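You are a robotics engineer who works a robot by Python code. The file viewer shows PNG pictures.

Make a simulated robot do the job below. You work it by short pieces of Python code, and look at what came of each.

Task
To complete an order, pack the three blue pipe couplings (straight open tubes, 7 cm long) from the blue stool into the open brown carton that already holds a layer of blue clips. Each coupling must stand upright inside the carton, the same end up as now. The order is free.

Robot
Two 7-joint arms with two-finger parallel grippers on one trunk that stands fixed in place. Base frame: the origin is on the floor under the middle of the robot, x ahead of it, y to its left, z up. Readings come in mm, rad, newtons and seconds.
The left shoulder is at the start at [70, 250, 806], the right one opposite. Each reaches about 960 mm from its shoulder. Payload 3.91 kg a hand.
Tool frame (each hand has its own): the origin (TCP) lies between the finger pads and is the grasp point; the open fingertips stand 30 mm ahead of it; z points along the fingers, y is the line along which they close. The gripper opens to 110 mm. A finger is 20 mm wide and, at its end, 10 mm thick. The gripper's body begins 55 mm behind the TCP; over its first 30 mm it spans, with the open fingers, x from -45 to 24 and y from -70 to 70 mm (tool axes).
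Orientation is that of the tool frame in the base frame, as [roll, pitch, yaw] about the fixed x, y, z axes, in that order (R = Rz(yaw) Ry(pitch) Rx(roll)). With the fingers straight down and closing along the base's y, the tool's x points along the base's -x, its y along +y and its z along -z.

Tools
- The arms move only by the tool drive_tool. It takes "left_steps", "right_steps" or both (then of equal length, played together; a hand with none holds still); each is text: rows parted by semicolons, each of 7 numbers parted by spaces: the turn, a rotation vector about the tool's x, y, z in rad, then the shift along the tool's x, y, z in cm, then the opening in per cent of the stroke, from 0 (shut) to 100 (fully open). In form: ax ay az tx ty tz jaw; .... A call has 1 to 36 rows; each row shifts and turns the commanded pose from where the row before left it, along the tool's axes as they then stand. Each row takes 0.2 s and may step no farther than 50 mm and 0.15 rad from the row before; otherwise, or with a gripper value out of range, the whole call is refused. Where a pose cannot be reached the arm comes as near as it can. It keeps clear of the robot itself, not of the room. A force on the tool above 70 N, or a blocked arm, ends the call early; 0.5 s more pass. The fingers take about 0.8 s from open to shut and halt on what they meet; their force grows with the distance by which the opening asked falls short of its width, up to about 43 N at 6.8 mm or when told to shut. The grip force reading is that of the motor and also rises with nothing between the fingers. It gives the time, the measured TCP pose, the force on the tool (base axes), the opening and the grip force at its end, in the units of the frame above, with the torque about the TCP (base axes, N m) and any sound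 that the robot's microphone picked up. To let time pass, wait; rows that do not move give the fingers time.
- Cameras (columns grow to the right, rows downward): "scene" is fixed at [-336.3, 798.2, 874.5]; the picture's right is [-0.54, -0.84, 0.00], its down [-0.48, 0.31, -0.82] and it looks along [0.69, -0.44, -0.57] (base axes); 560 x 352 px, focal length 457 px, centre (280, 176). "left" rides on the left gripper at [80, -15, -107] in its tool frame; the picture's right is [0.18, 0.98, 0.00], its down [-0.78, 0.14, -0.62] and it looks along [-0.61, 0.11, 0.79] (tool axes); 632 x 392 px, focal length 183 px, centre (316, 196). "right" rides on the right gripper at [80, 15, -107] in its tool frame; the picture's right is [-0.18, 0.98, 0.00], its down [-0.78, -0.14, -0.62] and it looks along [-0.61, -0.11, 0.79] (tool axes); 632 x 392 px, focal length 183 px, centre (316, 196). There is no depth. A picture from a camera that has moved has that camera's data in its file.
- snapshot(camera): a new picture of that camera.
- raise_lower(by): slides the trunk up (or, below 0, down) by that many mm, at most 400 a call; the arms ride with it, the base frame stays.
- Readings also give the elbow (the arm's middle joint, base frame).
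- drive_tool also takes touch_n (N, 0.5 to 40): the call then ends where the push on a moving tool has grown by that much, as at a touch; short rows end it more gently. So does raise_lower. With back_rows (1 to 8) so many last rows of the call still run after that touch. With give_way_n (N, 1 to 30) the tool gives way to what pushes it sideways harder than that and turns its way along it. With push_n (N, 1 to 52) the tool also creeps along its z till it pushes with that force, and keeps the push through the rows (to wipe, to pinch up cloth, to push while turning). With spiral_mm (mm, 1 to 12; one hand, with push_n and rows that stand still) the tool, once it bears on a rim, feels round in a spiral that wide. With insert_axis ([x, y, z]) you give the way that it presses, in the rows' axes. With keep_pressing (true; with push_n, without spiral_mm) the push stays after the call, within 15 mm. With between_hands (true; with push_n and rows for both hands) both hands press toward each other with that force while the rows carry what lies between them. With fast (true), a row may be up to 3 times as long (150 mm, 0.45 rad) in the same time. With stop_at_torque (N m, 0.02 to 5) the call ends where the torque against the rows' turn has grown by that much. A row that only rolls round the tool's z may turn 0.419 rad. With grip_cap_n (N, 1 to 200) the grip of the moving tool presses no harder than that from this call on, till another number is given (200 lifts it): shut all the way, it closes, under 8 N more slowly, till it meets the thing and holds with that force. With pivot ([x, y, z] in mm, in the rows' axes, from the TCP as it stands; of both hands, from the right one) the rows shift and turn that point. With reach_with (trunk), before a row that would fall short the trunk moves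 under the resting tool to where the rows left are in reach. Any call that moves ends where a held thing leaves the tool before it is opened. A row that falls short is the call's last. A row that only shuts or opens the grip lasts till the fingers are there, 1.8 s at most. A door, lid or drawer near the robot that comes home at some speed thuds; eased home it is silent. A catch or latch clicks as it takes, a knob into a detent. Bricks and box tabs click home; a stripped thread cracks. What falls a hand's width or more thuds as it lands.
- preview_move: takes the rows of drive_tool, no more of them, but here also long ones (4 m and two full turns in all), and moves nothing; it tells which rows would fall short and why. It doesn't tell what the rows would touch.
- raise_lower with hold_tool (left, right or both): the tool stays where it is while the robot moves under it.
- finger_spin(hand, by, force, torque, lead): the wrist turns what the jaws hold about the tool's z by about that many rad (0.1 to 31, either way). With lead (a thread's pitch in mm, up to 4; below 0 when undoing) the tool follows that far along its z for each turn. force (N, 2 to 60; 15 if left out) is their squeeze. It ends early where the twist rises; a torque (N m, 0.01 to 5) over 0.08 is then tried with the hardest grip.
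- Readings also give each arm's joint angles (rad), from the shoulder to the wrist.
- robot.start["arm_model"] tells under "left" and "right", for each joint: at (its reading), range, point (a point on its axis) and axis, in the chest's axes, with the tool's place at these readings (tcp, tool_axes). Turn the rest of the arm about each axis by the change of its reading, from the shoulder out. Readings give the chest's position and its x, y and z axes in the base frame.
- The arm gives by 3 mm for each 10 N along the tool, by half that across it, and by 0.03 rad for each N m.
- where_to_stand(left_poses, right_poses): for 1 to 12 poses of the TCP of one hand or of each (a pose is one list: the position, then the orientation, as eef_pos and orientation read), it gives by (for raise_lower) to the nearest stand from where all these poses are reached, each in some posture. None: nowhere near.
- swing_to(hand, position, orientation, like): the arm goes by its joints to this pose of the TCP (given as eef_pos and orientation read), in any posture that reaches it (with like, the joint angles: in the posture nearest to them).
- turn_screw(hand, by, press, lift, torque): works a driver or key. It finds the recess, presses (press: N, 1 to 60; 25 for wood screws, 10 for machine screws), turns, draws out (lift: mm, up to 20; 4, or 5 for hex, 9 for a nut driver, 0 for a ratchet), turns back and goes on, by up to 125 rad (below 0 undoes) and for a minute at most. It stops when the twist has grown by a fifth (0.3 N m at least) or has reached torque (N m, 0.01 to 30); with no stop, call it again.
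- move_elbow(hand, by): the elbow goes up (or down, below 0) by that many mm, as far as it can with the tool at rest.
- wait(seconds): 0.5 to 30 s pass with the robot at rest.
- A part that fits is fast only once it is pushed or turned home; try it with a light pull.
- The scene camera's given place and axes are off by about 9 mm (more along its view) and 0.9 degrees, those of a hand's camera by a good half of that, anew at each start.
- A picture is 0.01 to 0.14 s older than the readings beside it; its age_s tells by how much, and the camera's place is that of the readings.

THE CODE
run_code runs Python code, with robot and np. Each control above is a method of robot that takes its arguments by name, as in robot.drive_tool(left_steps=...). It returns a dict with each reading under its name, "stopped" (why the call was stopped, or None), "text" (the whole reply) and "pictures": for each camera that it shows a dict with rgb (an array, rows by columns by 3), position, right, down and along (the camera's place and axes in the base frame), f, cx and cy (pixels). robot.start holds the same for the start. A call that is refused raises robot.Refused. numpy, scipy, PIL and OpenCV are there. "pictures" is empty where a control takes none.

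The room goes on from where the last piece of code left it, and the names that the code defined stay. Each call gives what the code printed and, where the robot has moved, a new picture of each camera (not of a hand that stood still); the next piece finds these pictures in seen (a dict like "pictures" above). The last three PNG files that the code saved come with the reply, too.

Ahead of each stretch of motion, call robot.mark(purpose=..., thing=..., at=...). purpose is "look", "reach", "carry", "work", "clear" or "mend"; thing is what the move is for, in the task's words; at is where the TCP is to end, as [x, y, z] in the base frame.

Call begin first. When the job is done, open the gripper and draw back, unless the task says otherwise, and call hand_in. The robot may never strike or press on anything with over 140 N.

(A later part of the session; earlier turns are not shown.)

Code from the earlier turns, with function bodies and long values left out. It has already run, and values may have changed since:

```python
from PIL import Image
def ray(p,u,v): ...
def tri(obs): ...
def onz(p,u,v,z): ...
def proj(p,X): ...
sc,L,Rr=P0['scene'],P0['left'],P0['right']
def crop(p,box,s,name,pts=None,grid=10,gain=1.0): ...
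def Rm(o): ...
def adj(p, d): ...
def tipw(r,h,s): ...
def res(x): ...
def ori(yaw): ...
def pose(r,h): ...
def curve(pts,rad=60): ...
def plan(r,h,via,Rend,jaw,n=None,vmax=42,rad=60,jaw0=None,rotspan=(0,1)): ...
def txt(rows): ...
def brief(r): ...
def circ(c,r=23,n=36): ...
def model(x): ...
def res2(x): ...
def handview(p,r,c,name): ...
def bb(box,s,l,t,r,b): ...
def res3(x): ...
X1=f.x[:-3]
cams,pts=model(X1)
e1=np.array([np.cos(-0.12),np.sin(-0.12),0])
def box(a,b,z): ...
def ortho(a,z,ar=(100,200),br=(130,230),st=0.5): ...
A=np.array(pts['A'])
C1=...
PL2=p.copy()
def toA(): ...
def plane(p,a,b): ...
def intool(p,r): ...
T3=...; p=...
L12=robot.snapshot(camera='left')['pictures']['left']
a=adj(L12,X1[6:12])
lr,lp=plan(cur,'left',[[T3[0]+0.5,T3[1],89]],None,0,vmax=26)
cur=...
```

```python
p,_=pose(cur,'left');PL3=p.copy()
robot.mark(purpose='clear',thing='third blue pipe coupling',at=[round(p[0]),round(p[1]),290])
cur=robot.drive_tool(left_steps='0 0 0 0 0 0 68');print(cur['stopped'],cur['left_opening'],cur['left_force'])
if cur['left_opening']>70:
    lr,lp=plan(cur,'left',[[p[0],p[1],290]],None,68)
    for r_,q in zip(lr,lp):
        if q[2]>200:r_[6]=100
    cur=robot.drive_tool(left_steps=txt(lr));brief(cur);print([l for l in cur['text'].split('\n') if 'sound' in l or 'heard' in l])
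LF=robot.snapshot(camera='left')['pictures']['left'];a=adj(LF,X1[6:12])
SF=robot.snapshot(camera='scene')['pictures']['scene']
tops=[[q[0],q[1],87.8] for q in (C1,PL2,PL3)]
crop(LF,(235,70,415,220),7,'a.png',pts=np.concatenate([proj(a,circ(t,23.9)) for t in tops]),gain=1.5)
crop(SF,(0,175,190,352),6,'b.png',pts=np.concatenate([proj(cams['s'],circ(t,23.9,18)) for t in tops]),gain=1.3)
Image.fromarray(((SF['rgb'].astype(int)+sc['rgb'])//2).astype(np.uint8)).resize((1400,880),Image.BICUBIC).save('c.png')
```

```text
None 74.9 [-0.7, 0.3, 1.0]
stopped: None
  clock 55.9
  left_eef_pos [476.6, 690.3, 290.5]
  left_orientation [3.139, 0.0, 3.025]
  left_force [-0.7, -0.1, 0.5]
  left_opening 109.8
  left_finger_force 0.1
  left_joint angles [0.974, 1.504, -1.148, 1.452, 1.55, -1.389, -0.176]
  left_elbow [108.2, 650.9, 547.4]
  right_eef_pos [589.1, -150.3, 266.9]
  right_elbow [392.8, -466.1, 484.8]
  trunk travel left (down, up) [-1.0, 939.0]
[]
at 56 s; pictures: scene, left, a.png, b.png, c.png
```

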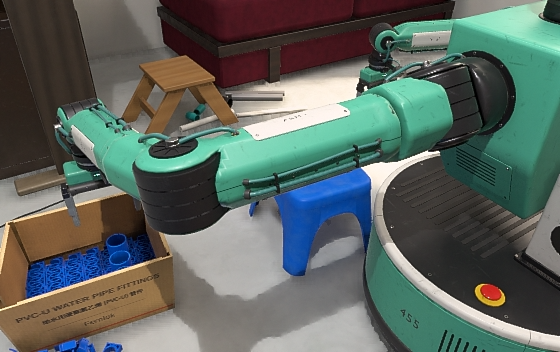

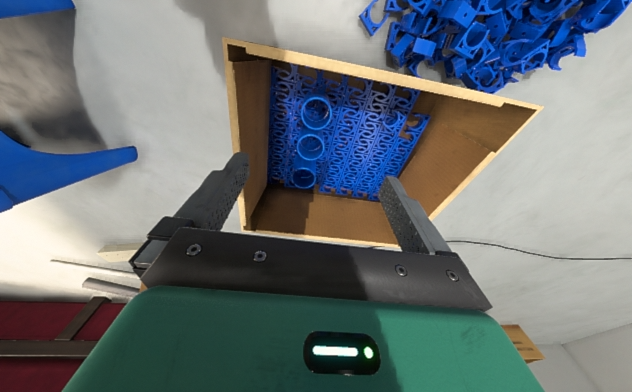

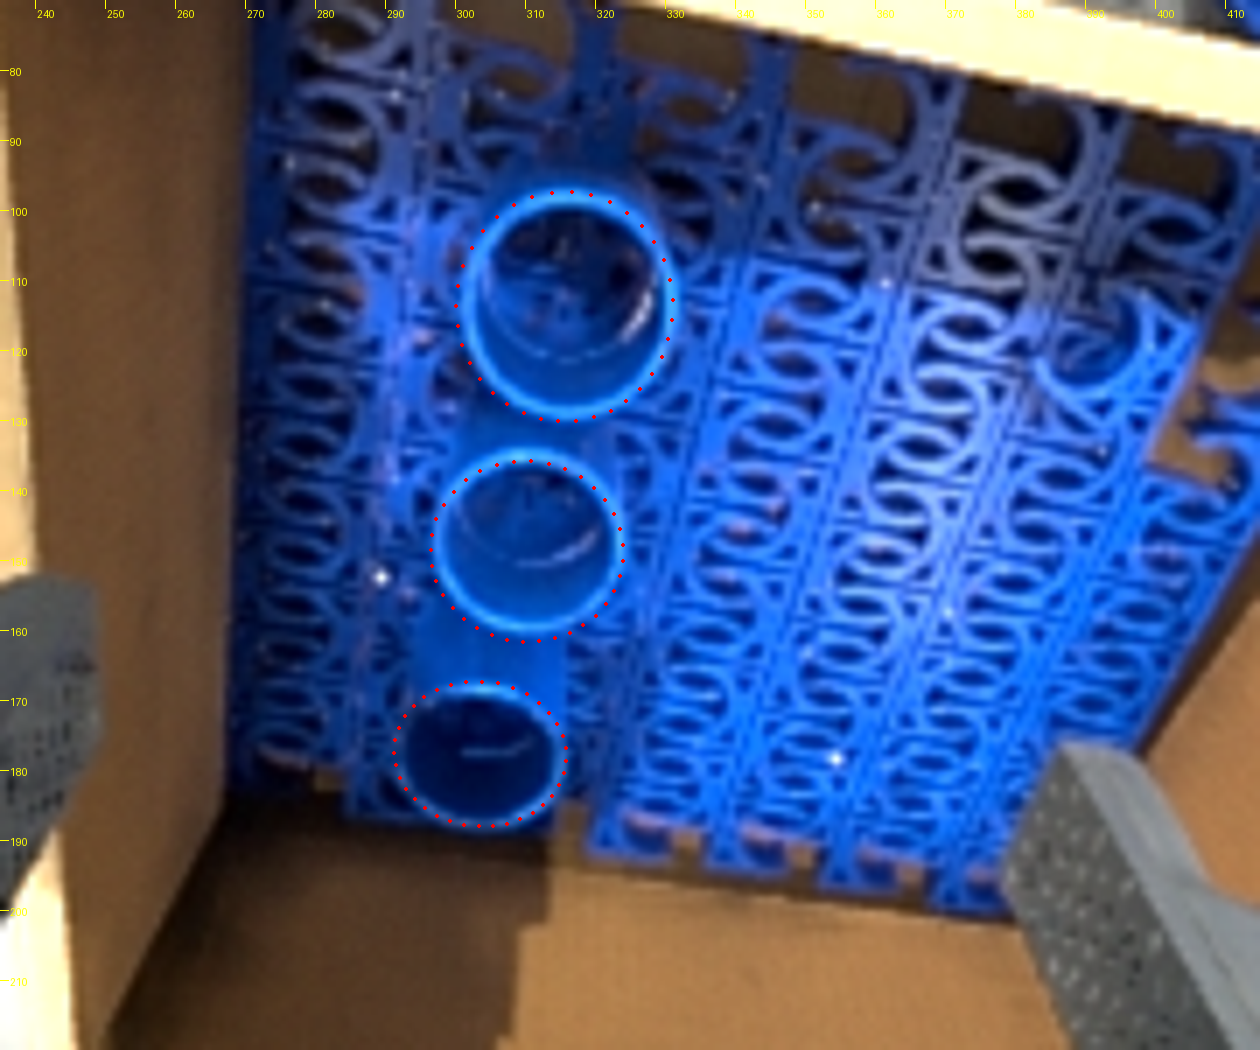

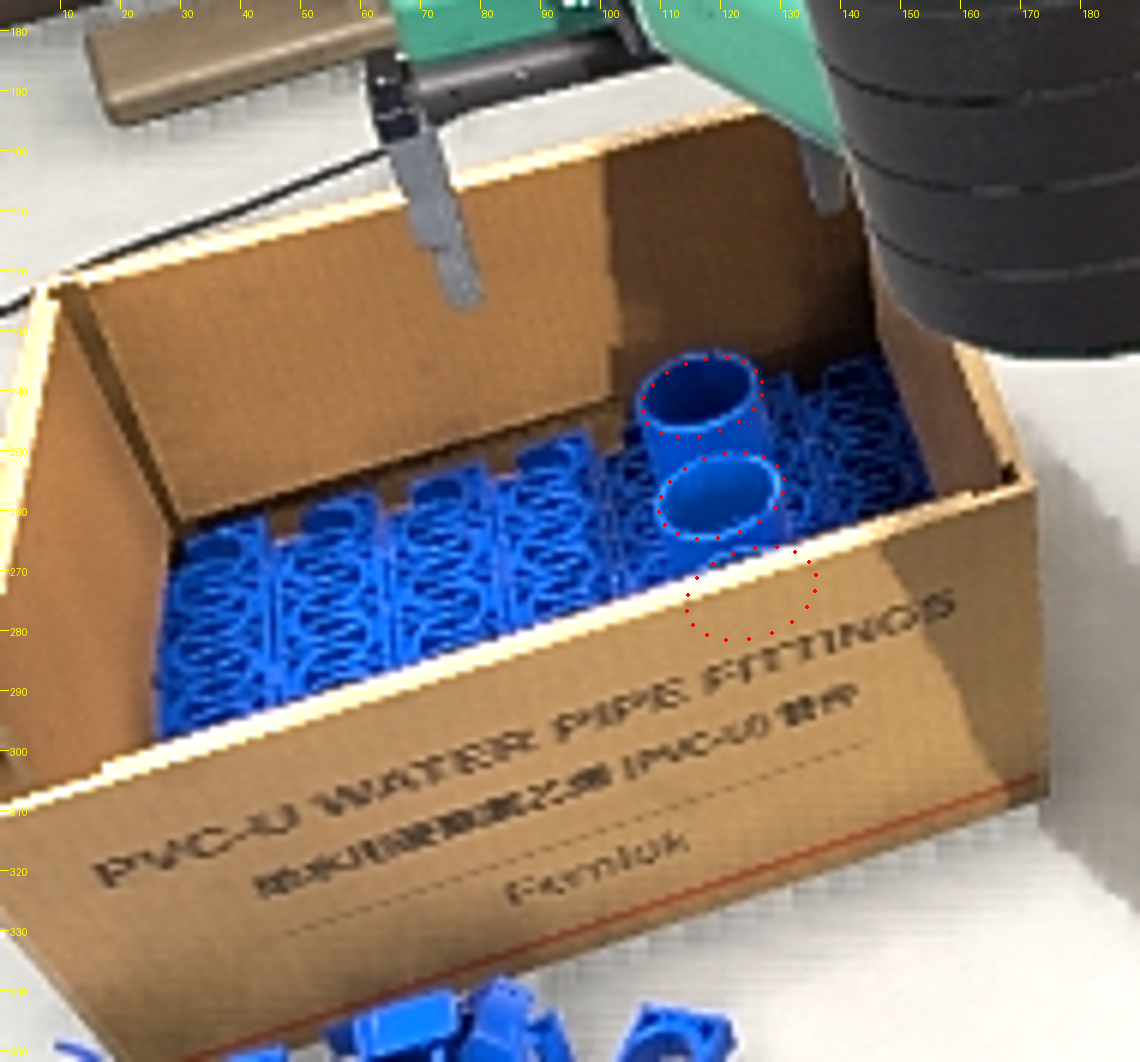

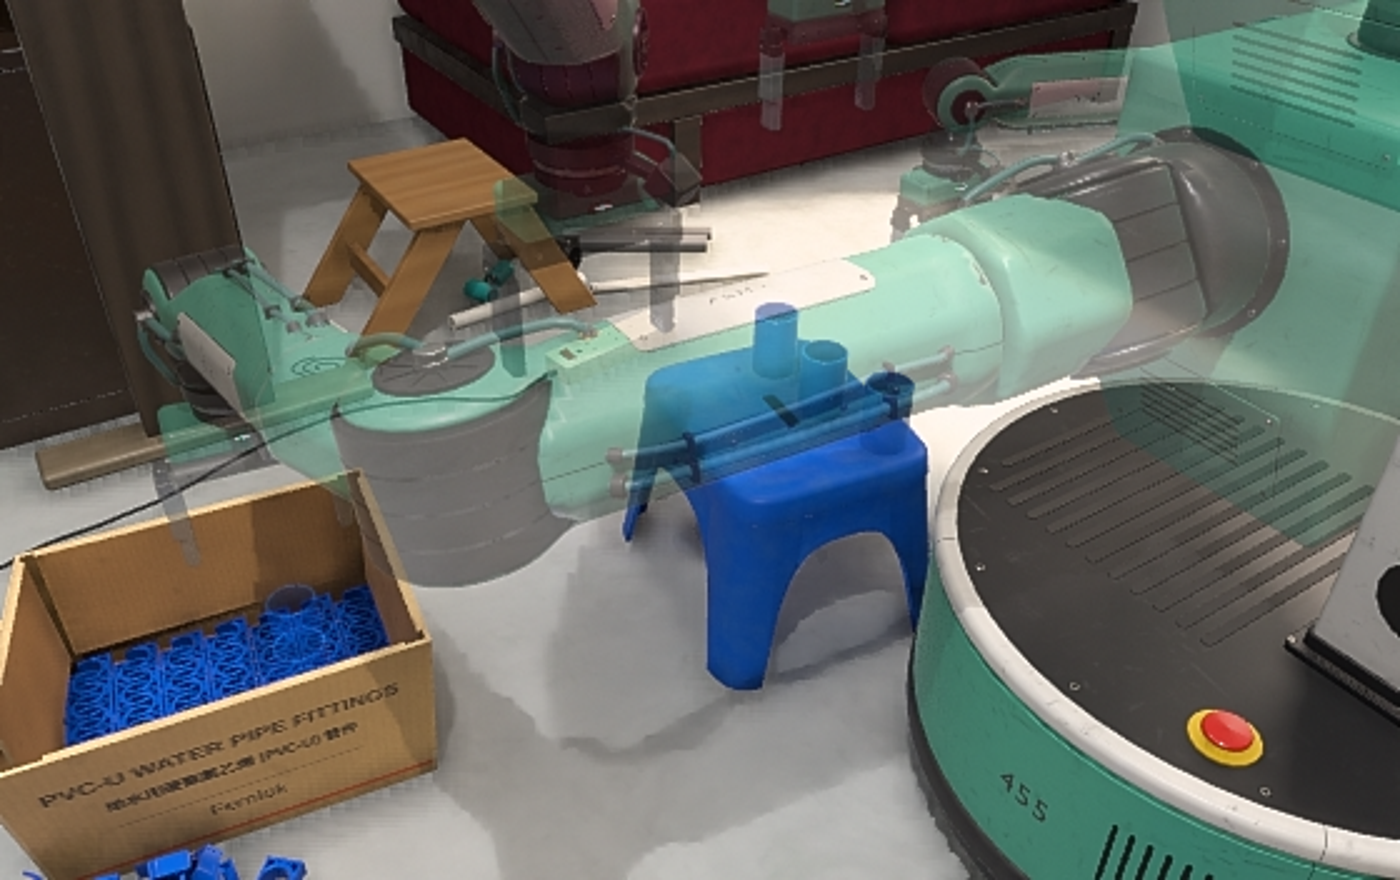

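Request:
hand_in()

```text
Handed in.
```

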